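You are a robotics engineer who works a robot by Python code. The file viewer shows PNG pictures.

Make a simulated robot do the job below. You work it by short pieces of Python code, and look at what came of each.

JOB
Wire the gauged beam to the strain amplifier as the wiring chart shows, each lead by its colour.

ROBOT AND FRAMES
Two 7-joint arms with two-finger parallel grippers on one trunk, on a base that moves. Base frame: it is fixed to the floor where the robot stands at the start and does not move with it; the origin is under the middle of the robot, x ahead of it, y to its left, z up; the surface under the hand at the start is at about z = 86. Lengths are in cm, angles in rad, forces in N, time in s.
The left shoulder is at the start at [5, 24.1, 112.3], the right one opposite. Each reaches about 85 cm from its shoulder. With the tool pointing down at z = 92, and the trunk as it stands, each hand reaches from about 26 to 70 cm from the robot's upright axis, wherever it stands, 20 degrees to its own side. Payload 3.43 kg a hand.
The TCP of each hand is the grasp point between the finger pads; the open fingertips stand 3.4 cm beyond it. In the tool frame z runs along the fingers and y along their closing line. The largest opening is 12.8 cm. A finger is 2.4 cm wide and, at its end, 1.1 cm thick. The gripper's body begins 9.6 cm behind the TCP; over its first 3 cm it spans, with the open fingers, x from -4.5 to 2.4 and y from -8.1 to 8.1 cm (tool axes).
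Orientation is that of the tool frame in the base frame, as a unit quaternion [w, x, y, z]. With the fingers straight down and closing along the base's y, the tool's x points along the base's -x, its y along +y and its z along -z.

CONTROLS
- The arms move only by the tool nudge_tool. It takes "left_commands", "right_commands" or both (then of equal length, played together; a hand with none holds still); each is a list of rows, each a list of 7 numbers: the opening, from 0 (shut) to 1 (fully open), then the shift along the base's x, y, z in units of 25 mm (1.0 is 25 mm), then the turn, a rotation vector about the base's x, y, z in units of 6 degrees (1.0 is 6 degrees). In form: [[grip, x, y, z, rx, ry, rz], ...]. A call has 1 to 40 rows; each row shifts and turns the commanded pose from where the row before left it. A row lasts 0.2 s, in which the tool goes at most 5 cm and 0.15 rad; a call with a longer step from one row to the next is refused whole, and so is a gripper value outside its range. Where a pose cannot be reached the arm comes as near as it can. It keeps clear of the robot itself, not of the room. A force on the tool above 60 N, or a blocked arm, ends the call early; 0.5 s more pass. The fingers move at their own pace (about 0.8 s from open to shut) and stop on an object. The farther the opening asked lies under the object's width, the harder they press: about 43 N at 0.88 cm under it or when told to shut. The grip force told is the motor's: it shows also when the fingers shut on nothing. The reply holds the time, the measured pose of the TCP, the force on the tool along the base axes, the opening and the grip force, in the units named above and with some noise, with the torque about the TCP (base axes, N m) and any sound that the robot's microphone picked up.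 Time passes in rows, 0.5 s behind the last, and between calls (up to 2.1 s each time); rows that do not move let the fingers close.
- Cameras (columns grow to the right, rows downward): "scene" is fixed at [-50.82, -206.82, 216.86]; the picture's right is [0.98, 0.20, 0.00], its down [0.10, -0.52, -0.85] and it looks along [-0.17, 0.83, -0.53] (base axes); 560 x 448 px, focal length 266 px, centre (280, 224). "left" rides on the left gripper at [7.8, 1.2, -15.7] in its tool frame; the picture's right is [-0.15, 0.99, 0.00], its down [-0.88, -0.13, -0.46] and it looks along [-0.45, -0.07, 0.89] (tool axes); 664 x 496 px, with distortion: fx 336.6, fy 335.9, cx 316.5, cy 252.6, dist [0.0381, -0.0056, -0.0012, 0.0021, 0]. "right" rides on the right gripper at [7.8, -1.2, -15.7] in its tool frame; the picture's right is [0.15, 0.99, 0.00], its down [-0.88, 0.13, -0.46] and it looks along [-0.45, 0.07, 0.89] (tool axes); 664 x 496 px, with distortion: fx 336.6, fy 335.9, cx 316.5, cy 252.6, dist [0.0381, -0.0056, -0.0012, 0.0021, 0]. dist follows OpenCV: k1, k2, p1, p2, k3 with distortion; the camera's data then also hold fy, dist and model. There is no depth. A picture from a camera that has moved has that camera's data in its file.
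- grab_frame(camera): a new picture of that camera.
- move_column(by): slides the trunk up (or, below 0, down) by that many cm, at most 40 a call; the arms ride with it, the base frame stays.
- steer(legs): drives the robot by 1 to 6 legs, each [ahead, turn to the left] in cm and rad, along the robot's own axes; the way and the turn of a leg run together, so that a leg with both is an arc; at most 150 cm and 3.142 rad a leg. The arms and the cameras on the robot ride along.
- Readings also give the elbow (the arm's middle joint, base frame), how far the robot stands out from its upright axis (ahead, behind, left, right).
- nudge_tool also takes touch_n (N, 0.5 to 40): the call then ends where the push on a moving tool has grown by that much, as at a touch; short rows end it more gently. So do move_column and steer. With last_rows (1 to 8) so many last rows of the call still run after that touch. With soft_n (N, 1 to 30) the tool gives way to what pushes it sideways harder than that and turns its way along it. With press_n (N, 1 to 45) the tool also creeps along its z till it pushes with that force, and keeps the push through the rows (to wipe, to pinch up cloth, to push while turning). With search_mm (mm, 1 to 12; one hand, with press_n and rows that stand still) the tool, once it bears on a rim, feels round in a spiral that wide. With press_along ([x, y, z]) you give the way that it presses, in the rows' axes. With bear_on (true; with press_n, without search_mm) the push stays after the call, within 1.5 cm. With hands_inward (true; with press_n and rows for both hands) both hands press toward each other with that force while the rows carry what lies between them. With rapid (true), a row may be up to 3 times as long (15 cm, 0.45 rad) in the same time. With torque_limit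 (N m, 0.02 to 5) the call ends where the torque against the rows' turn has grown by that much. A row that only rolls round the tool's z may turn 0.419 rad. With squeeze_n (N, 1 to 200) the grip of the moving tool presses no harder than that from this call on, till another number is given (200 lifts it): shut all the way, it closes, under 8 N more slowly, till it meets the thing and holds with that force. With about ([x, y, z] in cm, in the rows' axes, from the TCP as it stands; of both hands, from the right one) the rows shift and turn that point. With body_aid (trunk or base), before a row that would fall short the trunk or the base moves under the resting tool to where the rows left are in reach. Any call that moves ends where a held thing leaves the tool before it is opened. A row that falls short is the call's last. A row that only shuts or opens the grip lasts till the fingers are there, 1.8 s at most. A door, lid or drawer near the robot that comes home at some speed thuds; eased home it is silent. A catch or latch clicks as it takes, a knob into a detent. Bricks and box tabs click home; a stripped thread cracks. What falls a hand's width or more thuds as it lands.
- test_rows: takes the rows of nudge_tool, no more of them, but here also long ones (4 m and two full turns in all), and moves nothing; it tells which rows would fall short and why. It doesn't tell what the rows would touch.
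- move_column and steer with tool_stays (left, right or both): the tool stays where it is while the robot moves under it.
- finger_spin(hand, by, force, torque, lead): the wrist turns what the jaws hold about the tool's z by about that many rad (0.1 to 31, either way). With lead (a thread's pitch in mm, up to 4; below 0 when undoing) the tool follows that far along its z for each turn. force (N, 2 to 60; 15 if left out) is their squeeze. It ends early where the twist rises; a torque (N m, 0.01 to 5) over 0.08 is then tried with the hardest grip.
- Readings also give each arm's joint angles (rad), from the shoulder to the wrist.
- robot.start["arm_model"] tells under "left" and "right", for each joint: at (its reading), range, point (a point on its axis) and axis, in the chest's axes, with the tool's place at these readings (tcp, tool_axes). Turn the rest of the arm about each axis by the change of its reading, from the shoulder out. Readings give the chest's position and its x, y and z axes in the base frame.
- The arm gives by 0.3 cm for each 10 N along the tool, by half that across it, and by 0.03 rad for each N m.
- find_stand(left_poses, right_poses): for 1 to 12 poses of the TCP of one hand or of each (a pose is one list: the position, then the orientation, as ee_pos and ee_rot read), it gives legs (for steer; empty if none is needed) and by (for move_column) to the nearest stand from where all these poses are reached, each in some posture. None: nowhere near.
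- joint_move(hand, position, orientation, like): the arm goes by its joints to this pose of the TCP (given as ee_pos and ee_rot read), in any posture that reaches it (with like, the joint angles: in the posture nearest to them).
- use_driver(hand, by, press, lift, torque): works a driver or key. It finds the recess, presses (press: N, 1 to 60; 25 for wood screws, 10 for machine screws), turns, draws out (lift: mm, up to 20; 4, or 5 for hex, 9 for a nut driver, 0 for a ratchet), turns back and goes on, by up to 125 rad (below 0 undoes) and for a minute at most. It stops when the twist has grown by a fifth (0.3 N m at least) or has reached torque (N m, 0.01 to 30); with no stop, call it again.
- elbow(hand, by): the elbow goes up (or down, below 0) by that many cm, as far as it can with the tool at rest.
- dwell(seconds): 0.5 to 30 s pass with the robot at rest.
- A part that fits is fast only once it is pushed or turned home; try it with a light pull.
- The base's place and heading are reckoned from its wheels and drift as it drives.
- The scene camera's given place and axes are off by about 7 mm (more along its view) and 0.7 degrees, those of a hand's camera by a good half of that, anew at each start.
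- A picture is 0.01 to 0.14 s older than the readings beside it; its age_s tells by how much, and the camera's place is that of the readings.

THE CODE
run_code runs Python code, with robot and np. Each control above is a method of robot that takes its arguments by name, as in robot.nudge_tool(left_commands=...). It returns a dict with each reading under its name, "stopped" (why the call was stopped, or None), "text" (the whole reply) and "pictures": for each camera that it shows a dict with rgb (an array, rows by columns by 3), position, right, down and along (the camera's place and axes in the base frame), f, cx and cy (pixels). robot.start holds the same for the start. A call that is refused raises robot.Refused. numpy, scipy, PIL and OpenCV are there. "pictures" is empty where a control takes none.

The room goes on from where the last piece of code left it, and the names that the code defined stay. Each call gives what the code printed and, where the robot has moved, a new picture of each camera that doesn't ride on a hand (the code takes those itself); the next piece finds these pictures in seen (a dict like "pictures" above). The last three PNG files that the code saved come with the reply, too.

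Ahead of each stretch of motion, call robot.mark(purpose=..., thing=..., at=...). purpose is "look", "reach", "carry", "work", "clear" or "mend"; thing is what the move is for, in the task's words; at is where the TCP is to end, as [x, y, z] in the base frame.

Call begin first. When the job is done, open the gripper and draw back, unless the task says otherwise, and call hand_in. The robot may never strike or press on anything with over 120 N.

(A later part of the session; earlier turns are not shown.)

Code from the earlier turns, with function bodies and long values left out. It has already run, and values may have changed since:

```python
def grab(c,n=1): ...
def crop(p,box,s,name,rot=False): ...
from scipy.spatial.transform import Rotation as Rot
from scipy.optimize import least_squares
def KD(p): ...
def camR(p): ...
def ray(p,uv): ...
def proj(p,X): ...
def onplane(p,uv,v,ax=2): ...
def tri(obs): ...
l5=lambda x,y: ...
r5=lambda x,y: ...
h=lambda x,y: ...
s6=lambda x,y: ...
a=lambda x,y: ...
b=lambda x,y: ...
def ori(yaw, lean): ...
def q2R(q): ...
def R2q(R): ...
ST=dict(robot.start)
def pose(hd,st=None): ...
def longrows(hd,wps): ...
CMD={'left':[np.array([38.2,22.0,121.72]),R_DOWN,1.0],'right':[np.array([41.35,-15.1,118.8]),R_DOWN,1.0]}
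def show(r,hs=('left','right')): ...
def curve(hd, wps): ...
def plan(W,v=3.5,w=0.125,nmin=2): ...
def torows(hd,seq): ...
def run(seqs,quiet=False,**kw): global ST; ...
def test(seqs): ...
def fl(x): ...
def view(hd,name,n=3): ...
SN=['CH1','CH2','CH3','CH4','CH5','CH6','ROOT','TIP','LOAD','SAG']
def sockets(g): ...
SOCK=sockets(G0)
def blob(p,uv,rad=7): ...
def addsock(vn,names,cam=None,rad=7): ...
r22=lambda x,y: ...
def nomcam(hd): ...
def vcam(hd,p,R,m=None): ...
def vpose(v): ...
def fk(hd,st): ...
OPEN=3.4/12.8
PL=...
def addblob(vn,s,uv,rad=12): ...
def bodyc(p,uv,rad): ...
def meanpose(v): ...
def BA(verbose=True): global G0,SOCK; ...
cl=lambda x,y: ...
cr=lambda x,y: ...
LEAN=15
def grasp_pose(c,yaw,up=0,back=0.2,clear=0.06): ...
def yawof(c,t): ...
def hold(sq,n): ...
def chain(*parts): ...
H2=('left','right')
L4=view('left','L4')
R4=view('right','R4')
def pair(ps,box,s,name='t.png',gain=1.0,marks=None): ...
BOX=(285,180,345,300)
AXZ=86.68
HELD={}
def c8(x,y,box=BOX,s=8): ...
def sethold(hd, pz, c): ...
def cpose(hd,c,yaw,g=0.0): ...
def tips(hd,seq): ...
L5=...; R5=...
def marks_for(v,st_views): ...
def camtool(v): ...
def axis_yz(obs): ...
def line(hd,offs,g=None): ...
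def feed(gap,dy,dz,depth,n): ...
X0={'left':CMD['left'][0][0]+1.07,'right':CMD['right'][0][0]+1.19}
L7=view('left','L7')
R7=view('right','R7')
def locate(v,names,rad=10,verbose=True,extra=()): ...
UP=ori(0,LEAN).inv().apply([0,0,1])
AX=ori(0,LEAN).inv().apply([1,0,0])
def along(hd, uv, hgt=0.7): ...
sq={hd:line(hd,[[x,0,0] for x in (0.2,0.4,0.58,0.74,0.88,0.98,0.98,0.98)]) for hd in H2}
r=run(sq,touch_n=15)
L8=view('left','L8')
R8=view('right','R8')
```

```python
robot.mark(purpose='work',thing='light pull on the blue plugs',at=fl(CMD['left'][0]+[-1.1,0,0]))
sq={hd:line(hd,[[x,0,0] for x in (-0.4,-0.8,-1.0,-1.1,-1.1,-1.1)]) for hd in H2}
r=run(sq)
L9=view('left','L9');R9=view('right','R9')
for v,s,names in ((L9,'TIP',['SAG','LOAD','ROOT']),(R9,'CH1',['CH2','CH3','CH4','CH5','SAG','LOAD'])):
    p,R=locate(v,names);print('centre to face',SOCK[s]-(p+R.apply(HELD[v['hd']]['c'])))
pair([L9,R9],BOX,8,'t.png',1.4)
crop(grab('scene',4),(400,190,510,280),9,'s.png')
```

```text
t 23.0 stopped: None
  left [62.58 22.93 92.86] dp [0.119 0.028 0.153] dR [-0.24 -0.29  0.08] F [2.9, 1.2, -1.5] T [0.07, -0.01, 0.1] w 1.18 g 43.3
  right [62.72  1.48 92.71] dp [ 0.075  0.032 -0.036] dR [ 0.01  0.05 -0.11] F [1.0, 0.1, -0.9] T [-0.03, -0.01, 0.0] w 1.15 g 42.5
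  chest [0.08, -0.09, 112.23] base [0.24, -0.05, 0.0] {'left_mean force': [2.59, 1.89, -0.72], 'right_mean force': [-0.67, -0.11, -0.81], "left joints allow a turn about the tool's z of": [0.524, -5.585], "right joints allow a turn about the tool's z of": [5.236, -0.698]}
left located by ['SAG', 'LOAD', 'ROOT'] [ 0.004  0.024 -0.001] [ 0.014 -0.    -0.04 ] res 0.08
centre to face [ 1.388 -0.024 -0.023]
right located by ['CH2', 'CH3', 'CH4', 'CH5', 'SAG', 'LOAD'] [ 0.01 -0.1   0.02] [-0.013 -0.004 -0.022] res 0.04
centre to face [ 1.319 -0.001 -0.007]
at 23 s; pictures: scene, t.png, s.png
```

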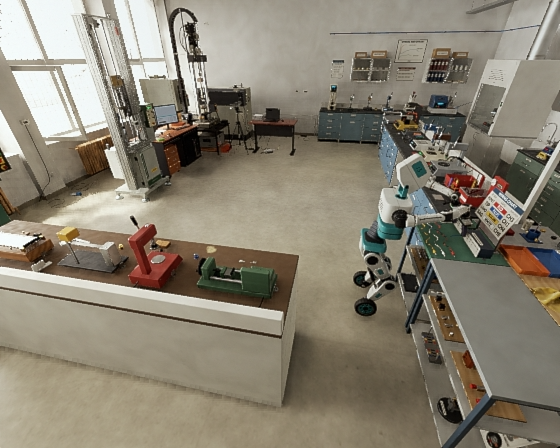

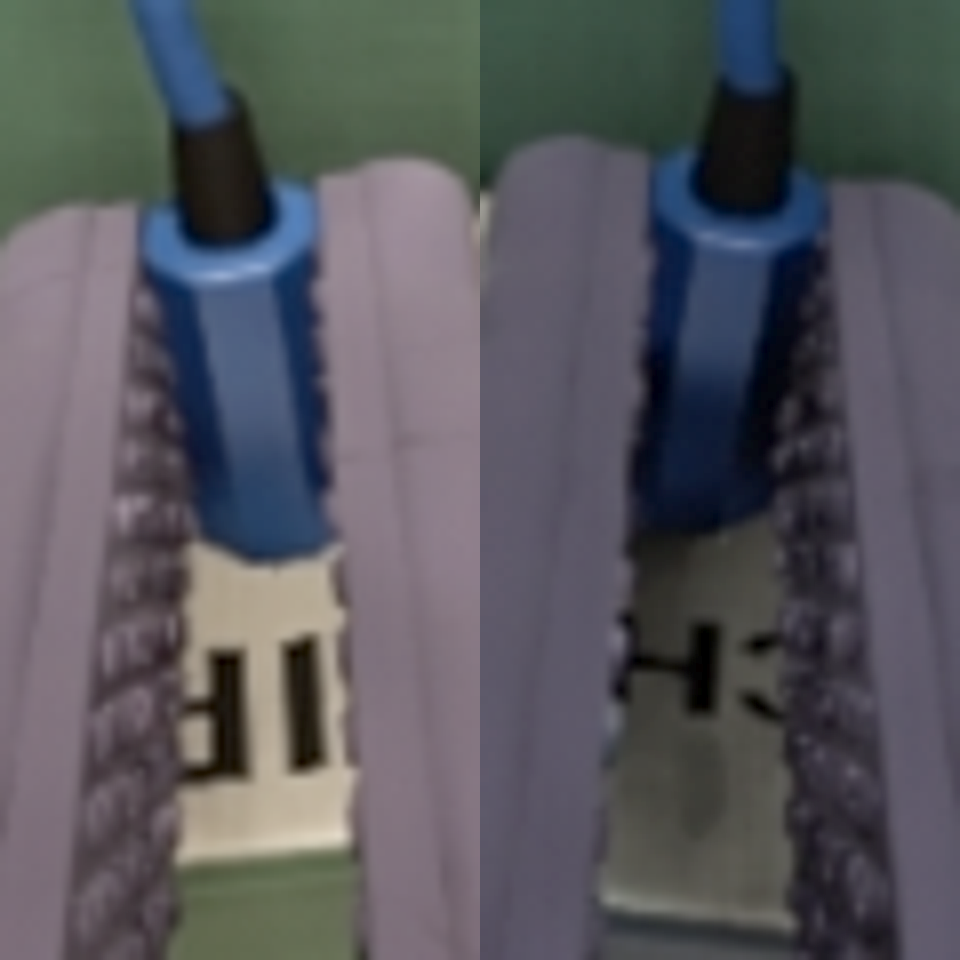

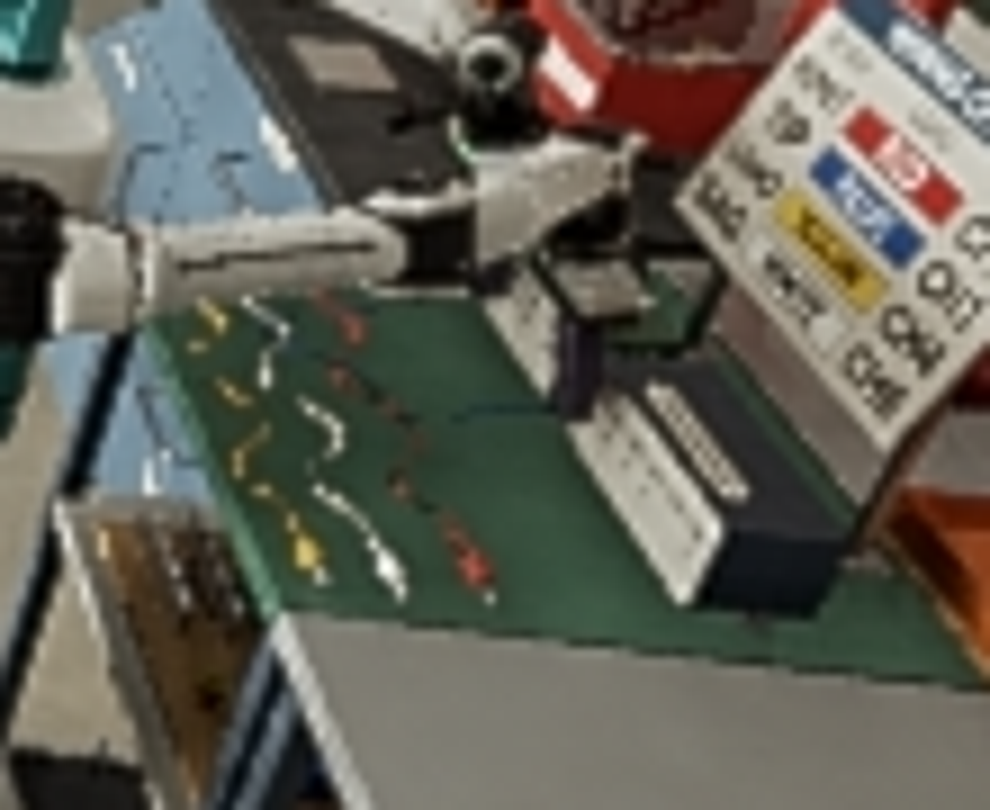

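```python
r=run({'right':line('right',[[-0.15,0,0]]*3)})
R9=view('right','R9');p,R=locate(R9,['CH2','CH3','CH4','CH5','SAG','LOAD']);d=SOCK['CH1']-(p+R.apply(HELD['right']['c']));print(d)
HELD0={hd:dict(HELD[hd]) for hd in H2};REF={'left':L5,'right':R5}
TZ=85.9
def release_to(col):
    robot.mark(purpose='clear',thing='seated plugs',at=fl(CMD['left'][0]+[-0.7,0,2.7]))
    run({hd:line(hd,[[0,0,0]],OPEN) for hd in H2})
    assert min(ST[hd+'_gripper_width'] for hd in H2)>2.5
    W={}
    for hd in H2:
        p,R,g=CMD[hd];p2,R2=grasp_pose(*PL[col][hd],up=6)
        W[hd]=[(p+[-0.8,0,2.5],R,OPEN),(p*.75+p2*.25+[0,0,4],ori(PL[col][hd][1]*.15,LEAN),OPEN),(p2,R2,OPEN)]
    sq=plan(W,v=2.5);tx=test(sq);print(len(sq['left']),tx);assert tx.startswith('every')
    robot.mark(purpose='reach',thing=col+' lead (both plugs)',at=fl(grasp_pose(*PL[col]['left'])[0]))
    return run(sq)
def plugmarks(v,col):
    c,y=PL[col][v['hd']];d=np.array([np.cos(np.radians(y)),np.sin(np.radians(y)),0]);c=np.r_[c,AXZ]
    return [(proj(v['cam'],X)[0],(0,255,255)) for X in (c-1.35*d+[0,0,.7],c+1.35*d+[0,0,.7],c+4.25*d)]
if r['right_mean force'][0]>1.2 and d[0]<1.4:
    release_to('red')
    L10=view('left','L10');R10=view('right','R10');locate(L10,['ROOT']);locate(R10,['CH5','CH6'])
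    pair([L10],(0,0,664,400),2,'l.png');pair([R10],(0,0,664,400),2,'r.png')
    BOX2=(275,130,355,250);pair([L10,R10],BOX2,8,'t.png',1.2,[plugmarks(v,'red') for v in (L10,R10)])
```

```text
t 23.7 stopped: None
  right [62.72  1.47 92.71] dp [ 0.225  0.022 -0.036] dR [ 0.   -0.06  0.  ] F [2.1, 0.6, -1.7] T [0.01, 0.03, 0.01] w 1.15 g 43.2
  chest [0.1, -0.08, 112.22] base [0.23, -0.05, 0.0] {'left_mean force': [2.1, 1.48, -0.21], 'right_mean force': [2.01, 0.47, -1.43], "right joints allow a turn about the tool's z of": [5.236, -0.698]}
right located by ['CH2', 'CH3', 'CH4', 'CH5', 'SAG', 'LOAD'] [ 0.056 -0.101  0.018] [ 0.015 -0.011 -0.055] res 0.05
[ 1.32   0.003 -0.005]
t 24.6 stopped: None
  left [62.44 22.86 92.71] dp [-0.021 -0.042  0.003] dR [-0.24 -0.29  0.08] F [-0.6, -0.8, -0.1] T [0.01, -0.02, -0.02] w 3.35 g 0.0
  right [62.52  1.31 92.82] dp [ 0.025 -0.138  0.074] dR [ 0.01  0.05 -0.11] F [0.1, 0.3, 0.0] T [-0.03, -0.02, -0.03] w 3.35 g 0.2
  chest [0.04, -0.1, 112.23] base [0.22, -0.05, 0.0] {'left_mean force': [1.73, 0.81, -0.24], 'right_mean force': [1.4, 0.6, -0.86], "left joints allow a turn about the tool's z of": [0.524, -5.585], "right joints allow a turn about the tool's z of": [5.236, -0.698]}
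16 every row is in reach
t 28.1 stopped: None
  left [48.79 30.59 95.66] dp [ 0.014 -0.011  0.106] dR [ 0.19 -0.2  -0.15] F [-0.1, -0.3, -0.2] T [-0.01, -0.03, -0.02] w 3.35 g 0.1
  right [ 49.3  -20.61  95.68] dp [ 0.118 -0.013  0.126] dR [-0.02 -0.01  0.04] F [0.2, 0.8, -0.2] T [0.01, -0.01, -0.02] w 3.35 g 0.1
  chest [0.04, 0.03, 112.24] base [0.23, -0.05, 0.0] {"left joints allow a turn about the tool's z of": [2.094, -3.84], "right joints allow a turn about the tool's z of": [3.665, -2.269]}
left located by ['ROOT'] [ 0.032 -0.003  0.027] [-0.005 -0.034  0.002] res 0.01
right located by ['CH5', 'CH6'] [ 0.069 -0.026  0.018] [ 0.015 -0.037 -0.032] res 0.09
at 28 s; pictures: scene, l.png, r.png, t.png
```

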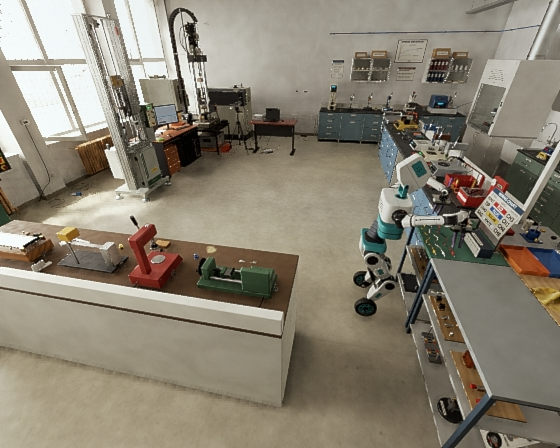

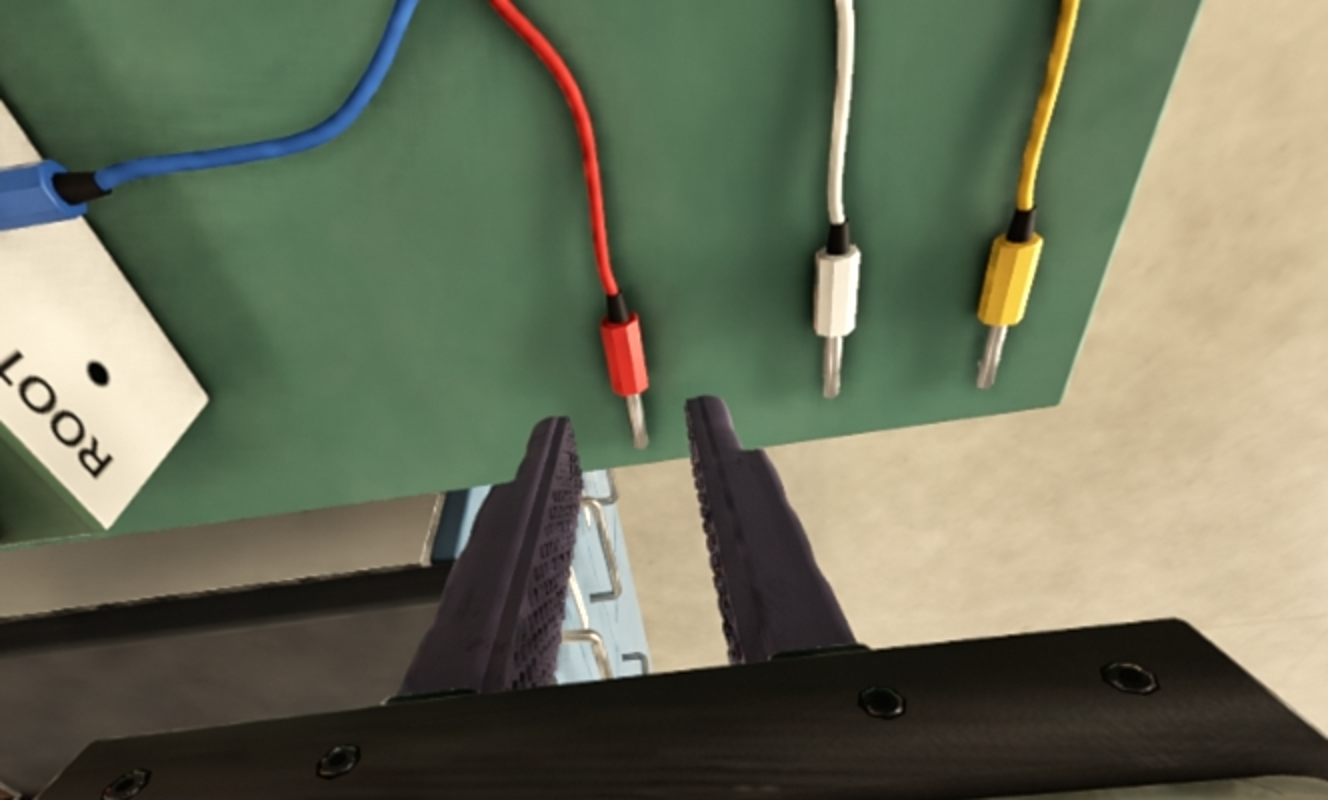

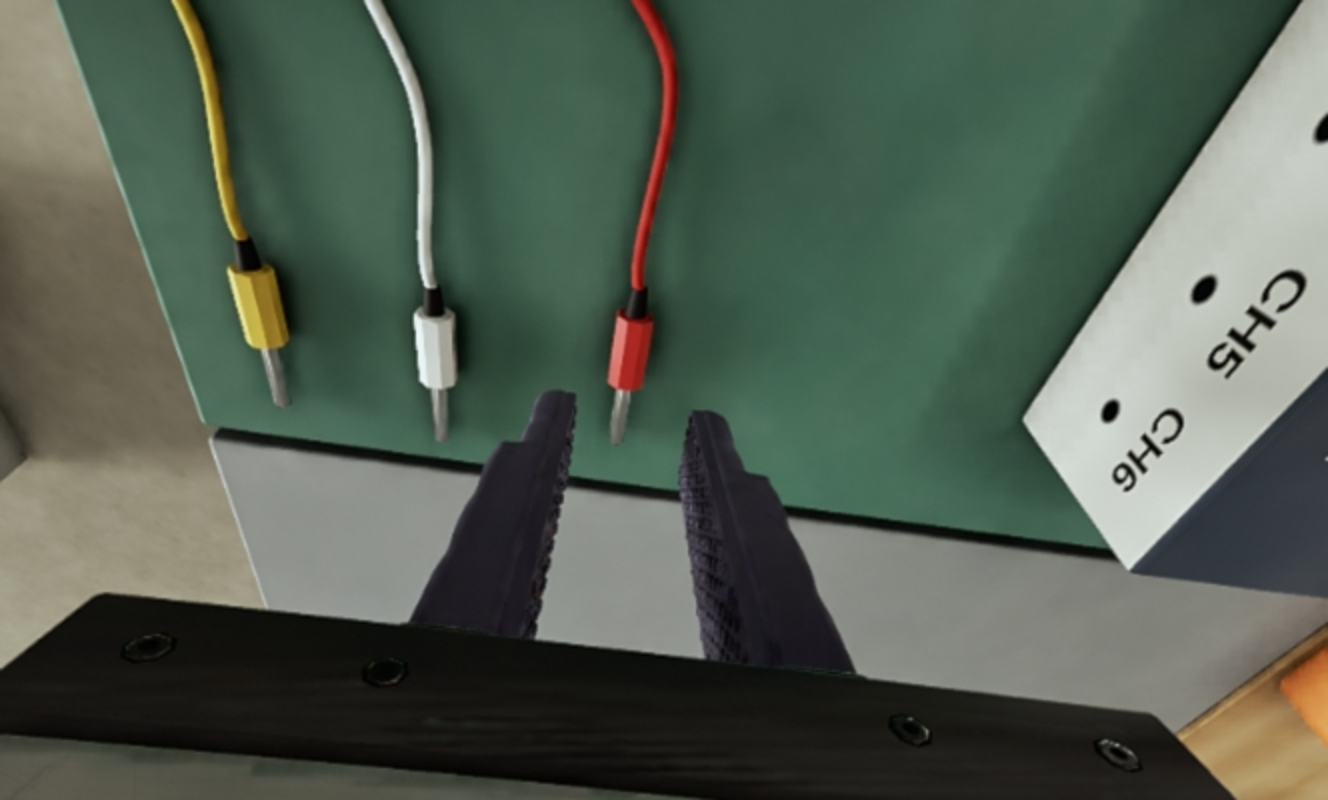

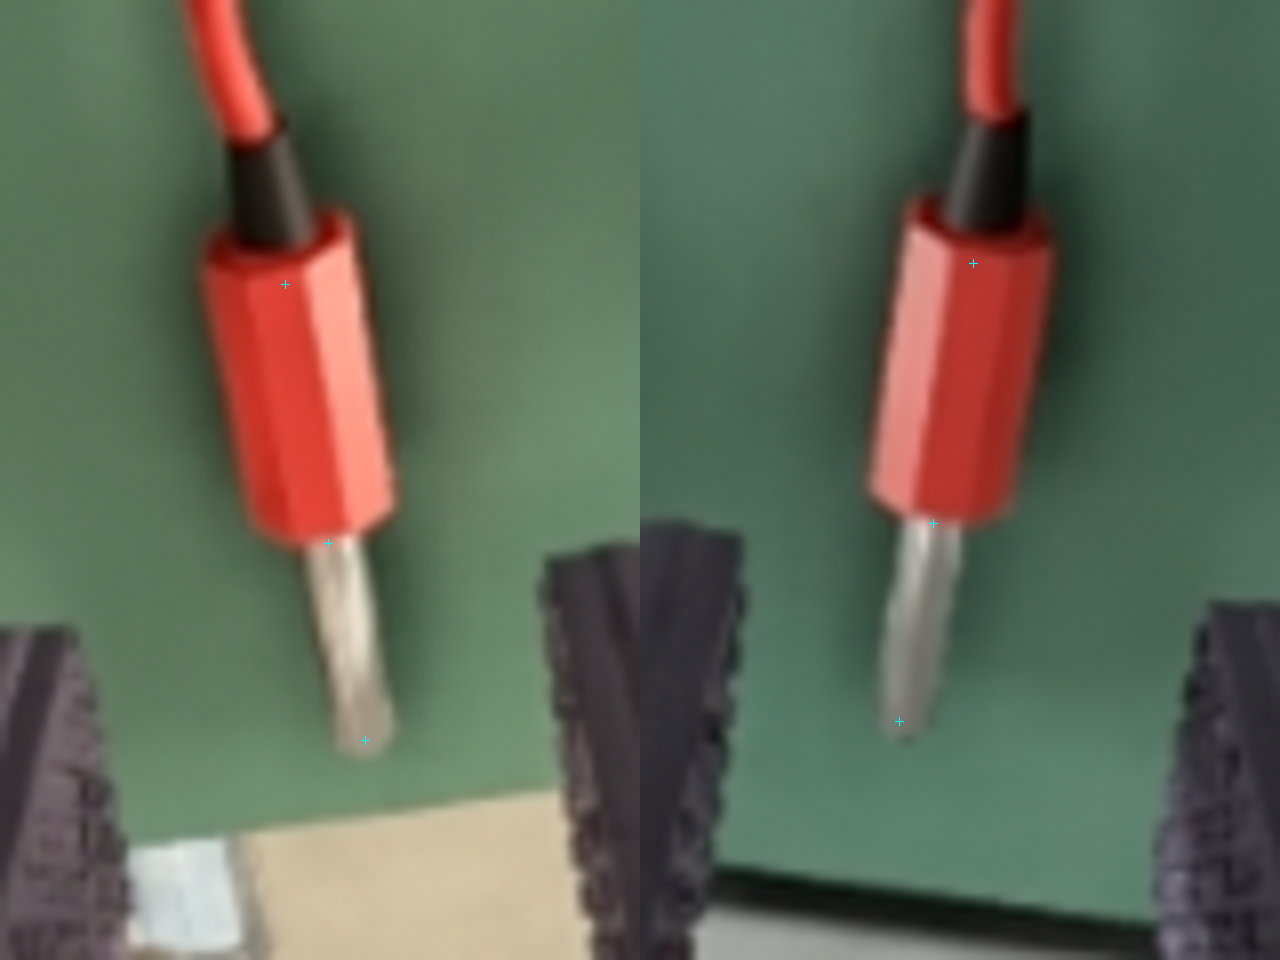

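```python
def setplug(v,col,rear,front,tip):
    a_=onplane(v['cam'],rear,AXZ+.7);b_=onplane(v['cam'],front,AXZ+.7);t=onplane(v['cam'],tip,AXZ)
    d=t-a_;y=float(np.degrees(np.arctan2(d[1],d[0])));c=(a_+b_)/2
    print(col,v['hd'],PL[col][v['hd']],'->',c[:2],y,'len',np.linalg.norm(a_-b_));PL[col][v['hd']]=(c[:2],y)
def setplug2(v,col,cen,tip):
    c=onplane(v['cam'],cen,AXZ);t=onplane(v['cam'],tip,AXZ);d=t-c;y=float(np.degrees(np.arctan2(d[1],d[0])))
    print(col,v['hd'],PL[col][v['hd']],'->',c[:2],y);PL[col][v['hd']]=(c[:2],y)
d8=lambda x,y:c8(x%640,y,BOX2)
setplug(L10,'red',d8(275,272),d8(319,543),d8(366,745));setplug(R10,'red',d8(981,254),d8(941,520),d8(905,730))
setplug2(L10,'white',h(837,291),h(831,392));setplug2(L10,'yellow',h(1010,279),h(985,383))
setplug2(R10,'white',h(436,348),h(441,438));setplug2(R10,'yellow',h(258,306),h(283,402))
TZ=85.87
def pick(col):
    sq=chain(({hd:[(*grasp_pose(*PL[col][hd],up=u),OPEN) for u in (2.5,0.4)] for hd in H2},dict(v=1.8)),({hd:[(*grasp_pose(*PL[col][hd]),OPEN)] for hd in H2},dict(v=0.5)))
    robot.mark(purpose='reach',thing=col+' lead (both plugs)',at=fl(sq['left'][-1][0]))
    r=run(sq);assert r['stopped'] is None and max(np.linalg.norm(r[hd+'_contact_force']) for hd in H2)<7
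    return run({hd:line(hd,[[0,0,0]]*2,0.0) for hd in H2})
pick('red')
L11=view('left','L11');R11=view('right','R11');print(locate(L11,['ROOT'])[0],locate(R11,['CH5','CH6'],13)[0])
print(locate(L4,['ROOT','TIP'],14)[0],locate(R4,['CH5','CH6'],14)[0])
pair([L11,R11],BOX,8,'t.png',1.4)
```

```text
red left (array([48.78 , 31.681]), 89.79520083386912) -> [48.863 31.606] 90.55180981132085 len 2.808956490295481
red right (array([ 49.192, -21.677]), -89.4715021385708) -> [ 49.254 -21.601] -89.36430633451396 len 2.759407794850536
white left (array([41.177, 30.478]), 90.4196902750146) -> [41.171 30.443] 90.56484011659117
yellow left ([35.02, 30.83], 90.0) -> [35.282 31.025] 90.72557896107098
white right (array([ 41.975, -22.829]), -88.92093404809908) -> [ 41.988 -22.851] -89.90685057335374
yellow right (array([ 35.736, -22.22 ]), -88.68651358819002) -> [ 35.664 -22.284] -89.18006197813465
t 30.2 stopped: None
  left [48.95 30.44 89.63] dp [ 0.076 -0.086  0.106] dR [ 0.19 -0.02  0.26] F [-0.4, 0.5, 0.2] T [0.01, 0.0, 0.02] w 3.38 g 0.3
  right [ 49.28 -20.53  89.64] dp [ 0.038 -0.009  0.116] dR [0.13 0.03 0.18] F [-0.2, -0.6, 2.8] T [0.01, -0.03, 0.01] w 3.35 g 0.1
  chest [0.02, -0.1, 112.24] base [0.23, -0.05, 0.0] {"left joints allow a turn about the tool's z of": [2.269, -3.665], "right joints allow a turn about the tool's z of": [3.665, -2.443]}
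t 31.1 stopped: None
  left [48.92 30.45 89.63] dp [ 0.046 -0.076  0.106] dR [ 0.19 -0.02  0.26] F [0.3, -0.3, -0.5] T [0.0, -0.01, -0.03] w 1.16 g 43.4
  right [ 49.31 -20.38  89.6 ] dp [0.068 0.141 0.076] dR [0.13 0.03 0.18] F [-0.7, 0.3, 3.2] T [-0.01, 0.03, 0.01] w 1.14 g 42.9
  chest [0.01, -0.09, 112.23] base [0.23, -0.05, 0.0] {'left_mean force': [0.12, 0.3, 0.04], 'right_mean force': [-0.62, -0.13, 2.58], "left joints allow a turn about the tool's z of": [2.269, -3.665], "right joints allow a turn about the tool's z of": [3.665, -2.443]}
left located by [] [0. 0. 0.] [0. 0. 0.] res None
right located by ['CH6'] [-0.024 -0.085  0.03 ] [ 0.002 -0.026 -0.068] res 0.02
[48.871 30.519 89.577] [ 49.238 -20.502  89.599]
left located by ['ROOT', 'TIP'] [ 0.028  0.033 -0.031] [-0.018  0.007  0.019] res 0.05
right located by ['CH5', 'CH6'] [-0.009 -0.027  0.027] [-0.004 -0.013 -0.008] res 0.03
[60.72  29.914 89.575] [ 56.65  -21.218  89.617]
at 31 s; pictures: scene, t.png
```

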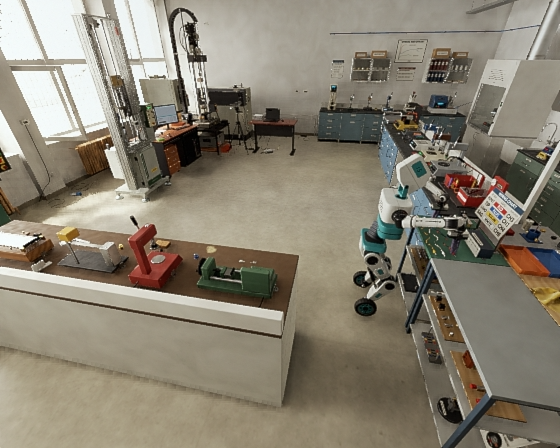

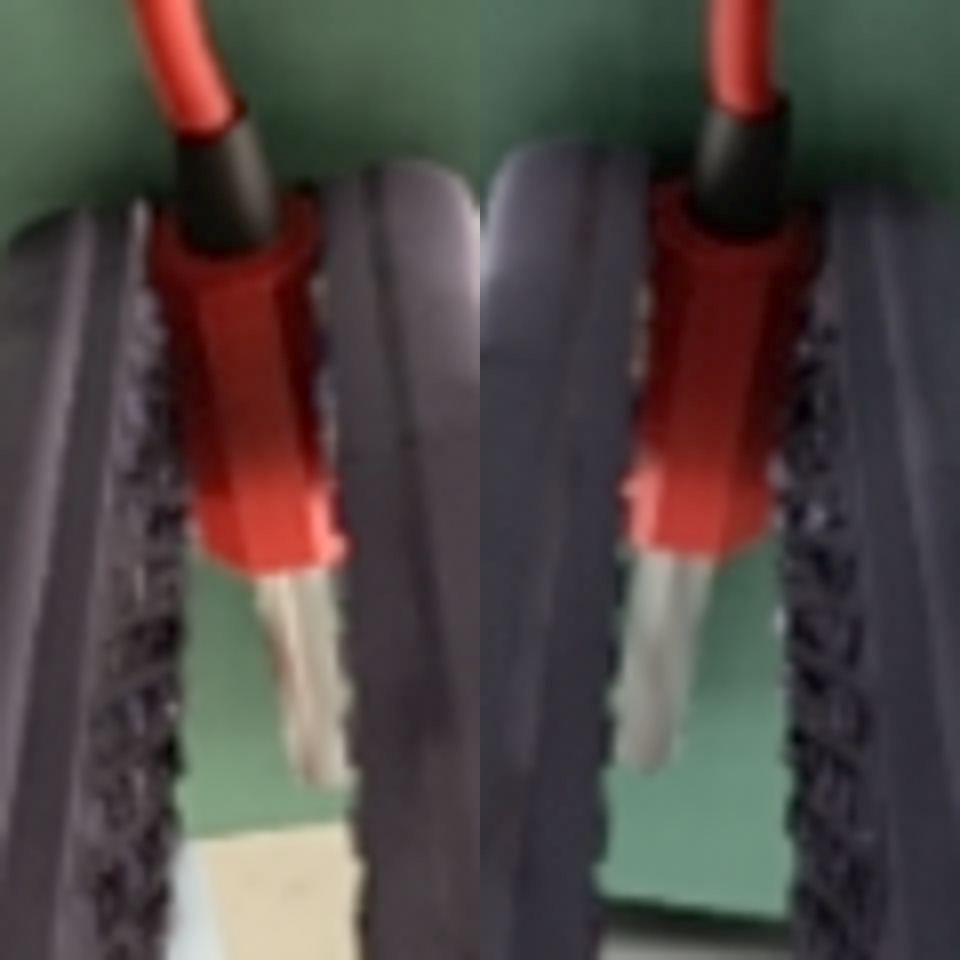

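```python
FRONT0={'left':1.309,'right':1.274};HOME={'left':1.39,'right':1.32}
def rehold(hd,front_uv,dz=0):
    HELD[hd]=dict(HELD0[hd]);HELD[hd]['c']=HELD[hd]['c']+dz*UP
    a_,dy=along(hd,front_uv);HELD[hd]['c']=HELD[hd]['c']+(a_-FRONT0[hd])*AX;print(hd,'shift along',a_-FRONT0[hd],'dy',dy)
rehold('left',c8(283,574));rehold('right',c8(690-480,556),0.015)
def presee(TG,tag):
    out={}
    for hd in H2:
        v=view(hd,hd[0].upper()+tag);p,R=locate(v,[s for s in SN if s not in USED and s not in TG.values()]);out[hd]=v
        v['d']=SOCK[TG[hd]]-(p+R.apply(HELD[hd]['c']));v['dt']=SOCK[TG[hd]]-(p+R.apply(HELD[hd]['c']+4.25*AX))
        print('  socket - centre',v['d'],' socket - tip',v['dt'])
    return out
def pics(V,full=True):
    if full:
        pair([V['left']],(0,0,664,400),2,'l.png');pair([V['right']],(0,0,664,400),2,'r.png')
    pair([V[hd] for hd in H2],BOX,8,'t.png',1.3,[marks_for(V[hd],V) for hd in H2])
USED={'TIP','CH1'};TG={'left':'ROOT','right':'CH3'}
sl,sr=SOCK['ROOT'],SOCK['CH3']
W={'left':[cpose('left',[49.3,31.3,89.0],86),cpose('left',[57.8,28.3,89.9],13),cpose('left',sl-[5.2,0,0],0)],
   'right':[cpose('right',[49.7,-21.0,89.0],-85),cpose('right',[57.9,-8.5,89.9],-13),cpose('right',sr-[5.2,0,0],0)]}
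sq=plan(W,v=2.5);print(len(sq['left']),tips('left',sq['left'])[:,0].max(),tips('right',sq['right'])[:,0].max())
tx=test(sq);print(tx)
if tx.startswith('every'):
    robot.mark(purpose='carry',thing='red lead to ROOT and CH3',at=fl(sq['left'][-1][0]))
    r=run(sq);V=presee(TG,'12');pics(V)
```

```text
left shift along 0.12661112366403104 dy -0.05883652063077807
right shift along 0.26253069417936437 dy 0.0763411260377295
15 64.13654839286252 64.2765222620782
every row is in reach
t 34.5 stopped: None
  left [58.8  27.89 93.02] dp [0.204 0.005 0.277] dR [-0.01  0.05  0.11] F [0.1, 0.4, -0.3] T [-0.02, 0.0, -0.03] w 1.17 g 42.7
  right [58.66 -7.09 92.91] dp [ 0.031 -0.107  0.156] dR [ 0.13 -0.06 -0.1 ] F [0.1, 0.1, -0.6] T [-0.01, 0.02, 0.01] w 1.15 g 42.9
  chest [-0.06, -0.02, 112.21] base [0.23, -0.05, 0.0] {"left joints allow a turn about the tool's z of": [0.524, -5.585], "right joints allow a turn about the tool's z of": [5.236, -0.873]}
left located by ['LOAD', 'SAG'] [-0.063 -0.005 -0.01 ] [-0.03   0.013 -0.045] res 0.08
  socket - centre [ 5.15   0.039 -0.175]  socket - tip [ 0.9    0.038 -0.176]
right located by ['CH4', 'CH5', 'CH6', 'LOAD', 'SAG'] [-0.017 -0.068 -0.019] [-0.083  0.009  0.018] res 0.03
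  socket - centre [ 5.161  0.051 -0.094]  socket - tip [ 0.911  0.056 -0.097]
at 35 s; pictures: scene, l.png, r.png, t.png
```

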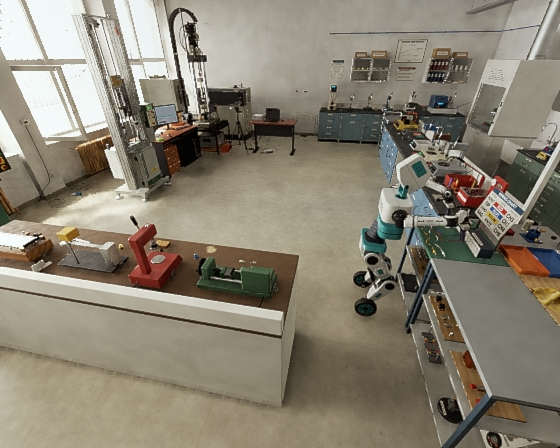

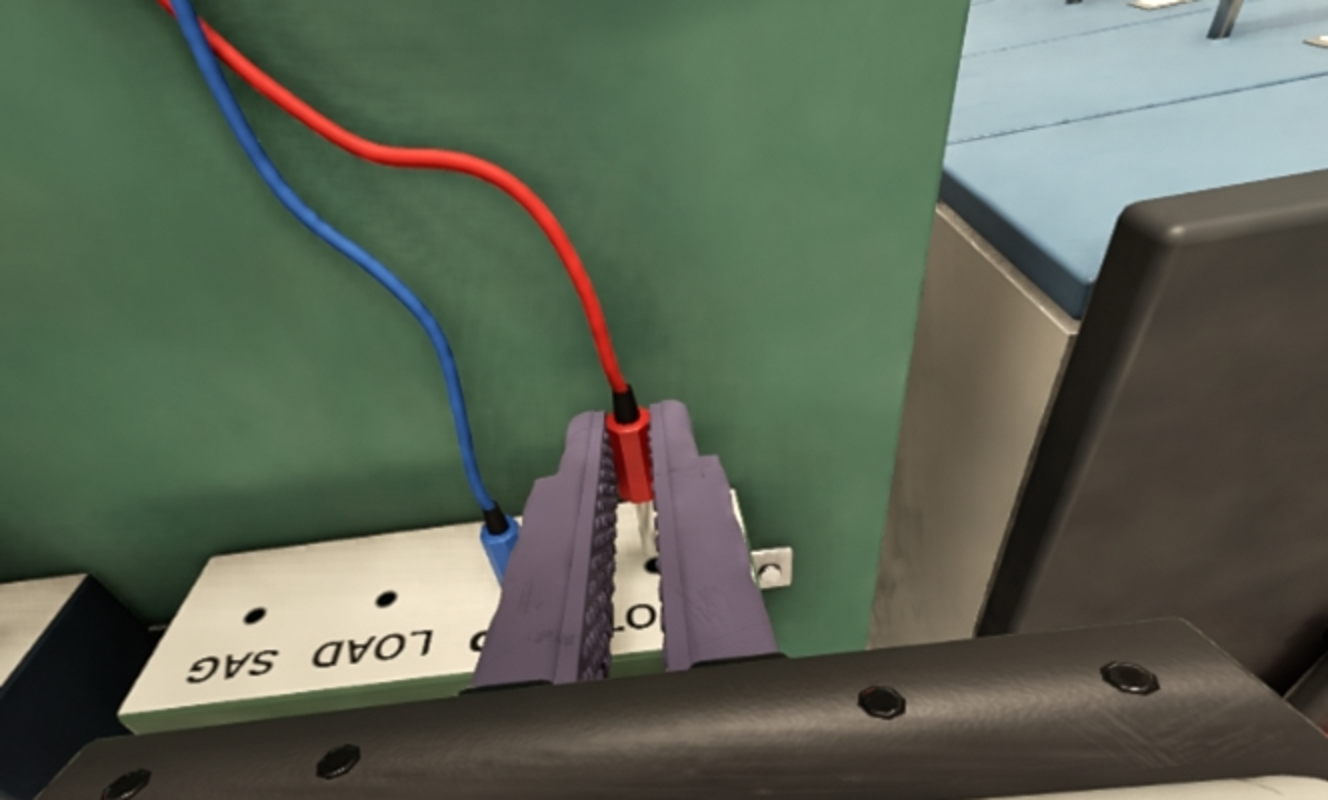

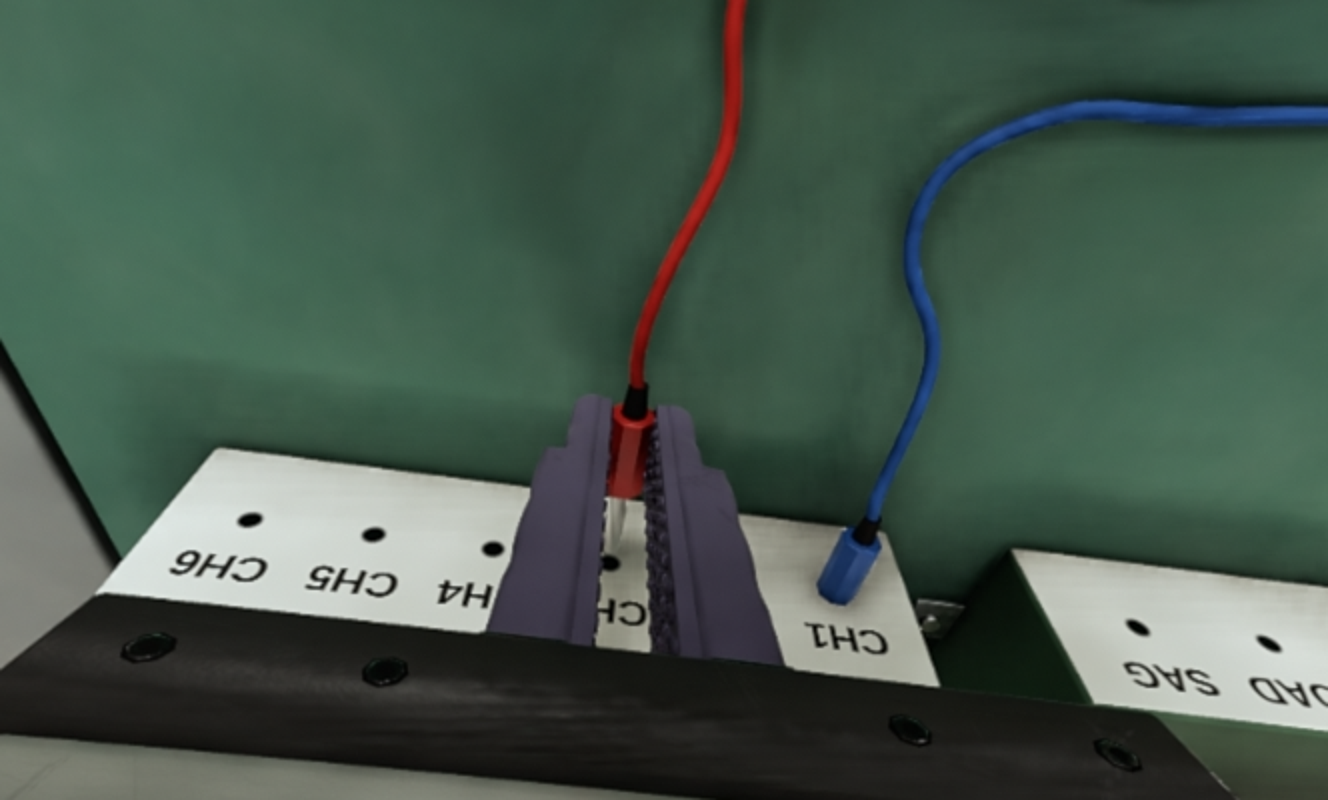

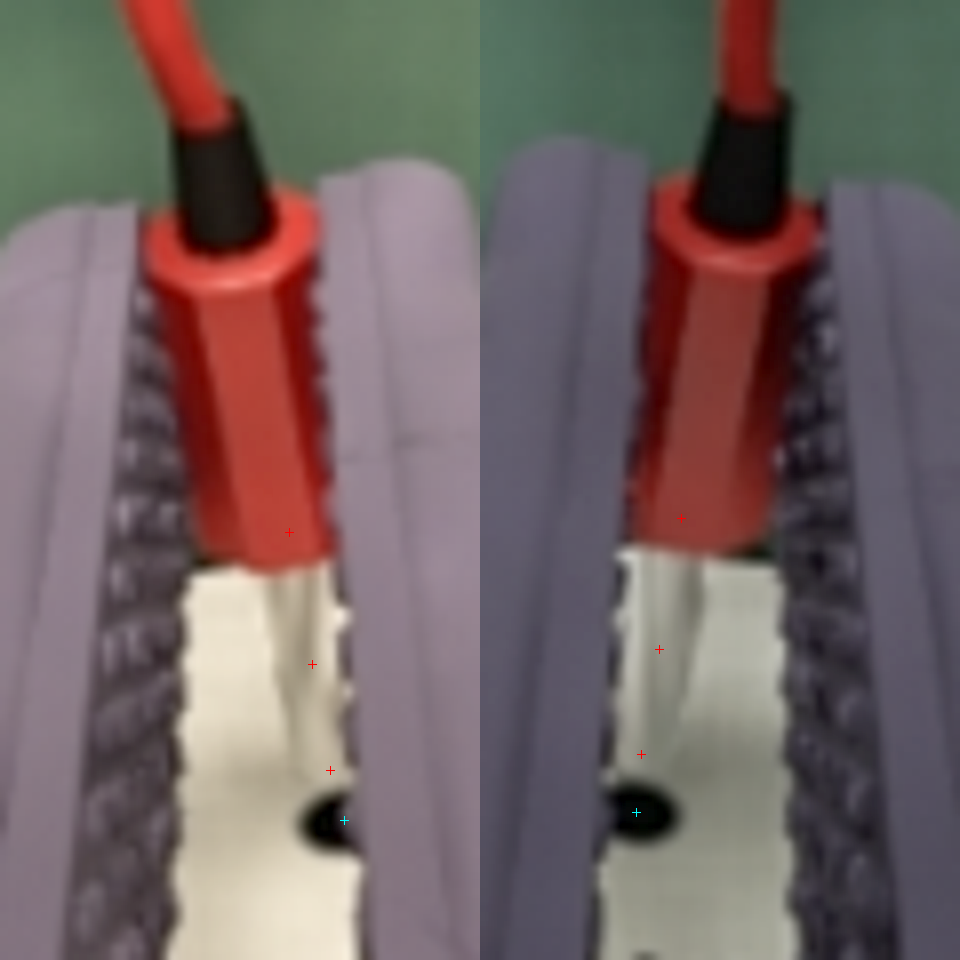

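```python
def fkcheck(hd,v,s):
    p0,R0_=fk(hd,REF[hd]['st']);pc,Rc=camtool(REF[hd]);p,R=fk(hd,v['st'])
    R=R*R0_.inv()*Rc;p=p-p0+pc
    print('  fk: socket - tip',SOCK[s]-(p+R.apply(HELD[hd]['c']+4.25*AX)))
def refine(V,TG,uvs):
    for hd in H2:
        v=V[hd];p,R=locate(v,[s for s in SN if s not in USED and s not in TG.values()],extra=[(TG[hd],uvs[hd])])
        v['d']=SOCK[TG[hd]]-(p+R.apply(HELD[hd]['c']));v['dt']=SOCK[TG[hd]]-(p+R.apply(HELD[hd]['c']+4.25*AX))
        print('  socket - tip',v['dt'],'readings-cmd',vpose(v)[0]-v['cmd'][0],vpose(v)[2]-v['cmd'][0]);fkcheck(hd,v,TG[hd])
refine(V,TG,{'left':c8(344,821),'right':c8(636-480,812)})
```

```text
left located by ['ROOT', 'LOAD', 'SAG'] [-0.073  0.001 -0.005] [-0.04   0.013 -0.036] res 0.07
  socket - tip [ 0.91   0.031 -0.181] readings-cmd [0.204 0.005 0.277] [ 0.13  -0.102  0.275]
  fk: socket - tip [ 0.889 -0.007 -0.021]
right located by ['CH3', 'CH4', 'CH5', 'CH6', 'LOAD', 'SAG'] [-0.02  -0.061 -0.015] [-0.098  0.008  0.004] res 0.07
  socket - tip [ 0.914  0.052 -0.101] readings-cmd [ 0.031 -0.107  0.156] [0.132 0.166 0.179]
  fk: socket - tip [ 0.841 -0.036  0.074]
at 35 s; pictures: none, as the robot has not moved
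```

```python
def gaps(TG,tag):
    out={}
    for hd in H2:
        v=view(hd,hd[0].upper()+tag);p,R=locate(v,[s for s in SN if s not in USED and s not in TG.values()]);out[hd]=v
        v['d']=SOCK[TG[hd]]-(p+R.apply(HELD[hd]['c']));print('   gap',round(v['d'][0]-HOME[hd],3),v['d'][1:])
    return out
def insert(col,TG,V,corr,tag):
    global XH
    XH={hd:CMD[hd][0][0]+V[hd]['d'][0]-HOME[hd] for hd in H2}
    robot.mark(purpose='work',thing=f"{col} plugs into {TG['left']} and {TG['right']}",at=fl([XH['left'],*CMD['left'][0][1:]]))
    r=run({hd:line(hd,feed(V[hd]['dt'][0],*corr[hd],1.0,7)) for hd in H2},touch_n=6)
    if r['stopped'] or max(np.linalg.norm(r[hd+'_contact_force']) for hd in H2)>7:
        print(r['text']);return None
    r=run({hd:line(hd,[[(XH[hd]+1.0-CMD[hd][0][0])*f_,0,0] for f_ in (.13,.28,.43,.57,.69,.79,.87,.94,1,1)]) for hd in H2},touch_n=28)
    Vh=gaps(TG,tag+'h')
    if r['stopped'] or r.get('heard','').count('snap')<2: print('NOT BOTH SNAPPED');return Vh
    return pull(col,TG,tag)
def pull(col,TG,tag):
    robot.mark(purpose='work',thing=f'light pull on the {col} plugs',at=fl([XH['left'],*CMD['left'][0][1:]]))
    r=run({hd:line(hd,[[(XH[hd]-0.2-CMD[hd][0][0])*f_,0,0] for f_ in (.35,.7,.9,1,1,1)]) for hd in H2})
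    return gaps(TG,tag+'p')
V2=insert('red',TG,V,{'left':(0.02,-0.16),'right':(0.045,-0.09)},'13')
if V2 is None: V2=gaps(TG,'13x')
pics(V2)
```

```text
t 36.8 stopped: None
  left [60.5  27.73 92.84] dp [-0.006 -0.175  0.257] dR [0.07 0.07 0.36] F [-0.7, 1.3, 0.3] T [0.04, 0.03, 0.07] w 1.17 g 43.3
  right [60.57 -7.03 92.64] dp [ 0.027 -0.092 -0.024] dR [-0.1   0.3  -0.13] F [-1.7, 0.7, -1.6] T [0.02, 0.11, 0.01] w 1.15 g 42.7
  chest [-0.08, -0.0, 112.21] base [0.23, -0.05, 0.0] {"left joints allow a turn about the tool's z of": [0.349, -5.585], "right joints allow a turn about the tool's z of": [5.236, -0.698]}
t 38.9 stopped: None
  left [62.59 27.9  92.82] dp [-0.776 -0.005  0.237] dR [0.2  0.86 0.26] F [-13.9, 1.2, -0.3] T [0.04, 0.29, 0.01] w 1.16 g 42.8
  right [62.65 -6.88 92.8 ] dp [-0.822  0.058  0.136] dR [-0.42  1.11 -0.29] F [-20.5, -2.0, -0.5] T [-0.05, 0.39, -0.04] w 1.14 g 42.8
  chest [-0.31, 0.0, 112.33] base [0.21, -0.05, 0.0] {"left joints allow a turn about the tool's z of": [0.349, -5.76], "right joints allow a turn about the tool's z of": [5.411, -0.698], 'heard': 'snap, snap'}
left located by ['LOAD', 'SAG'] [-0.055  0.071 -0.034] [-0.004  0.013 -0.037] res 0.1
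   gap -0.093 [-0.002 -0.045]
right located by ['CH2', 'CH4', 'CH5', 'CH6', 'SAG'] [-0.036 -0.114 -0.028] [ 0.103  0.01  -0.002] res 0.11
   gap -0.061 [-0.027 -0.023]
t 40.2 stopped: None
  left [62.64 27.93 92.62] dp [0.474 0.025 0.037] dR [ 0.08 -0.4   0.24] F [6.2, 0.5, -1.7] T [0.03, -0.1, 0.01] w 1.16 g 43.1
  right [62.55 -6.88 92.64] dp [ 0.278  0.058 -0.024] dR [-0.21 -0.06 -0.14] F [1.4, -0.2, 0.6] T [-0.01, 0.03, 0.0] w 1.14 g 43.1
  chest [-0.01, -0.07, 112.26] base [0.24, -0.05, 0.0] {'left_mean force': [6.39, 1.04, -1.12], 'right_mean force': [1.29, -1.14, -0.09], "left joints allow a turn about the tool's z of": [0.349, -5.585], "right joints allow a turn about the tool's z of": [5.236, -0.698]}
left located by ['LOAD', 'SAG'] [-0.102 -0.014  0.023] [-0.064  0.01  -0.091] res 0.12
   gap -0.13 [0.02  0.075]
right located by ['CH2', 'CH4', 'CH5', 'CH6', 'SAG'] [ 0.083 -0.061  0.027] [ 0.059 -0.015 -0.067] res 0.13
   gap -0.059 [-0.027  0.041]
at 40 s; pictures: scene, l.png, r.png, t.png
```

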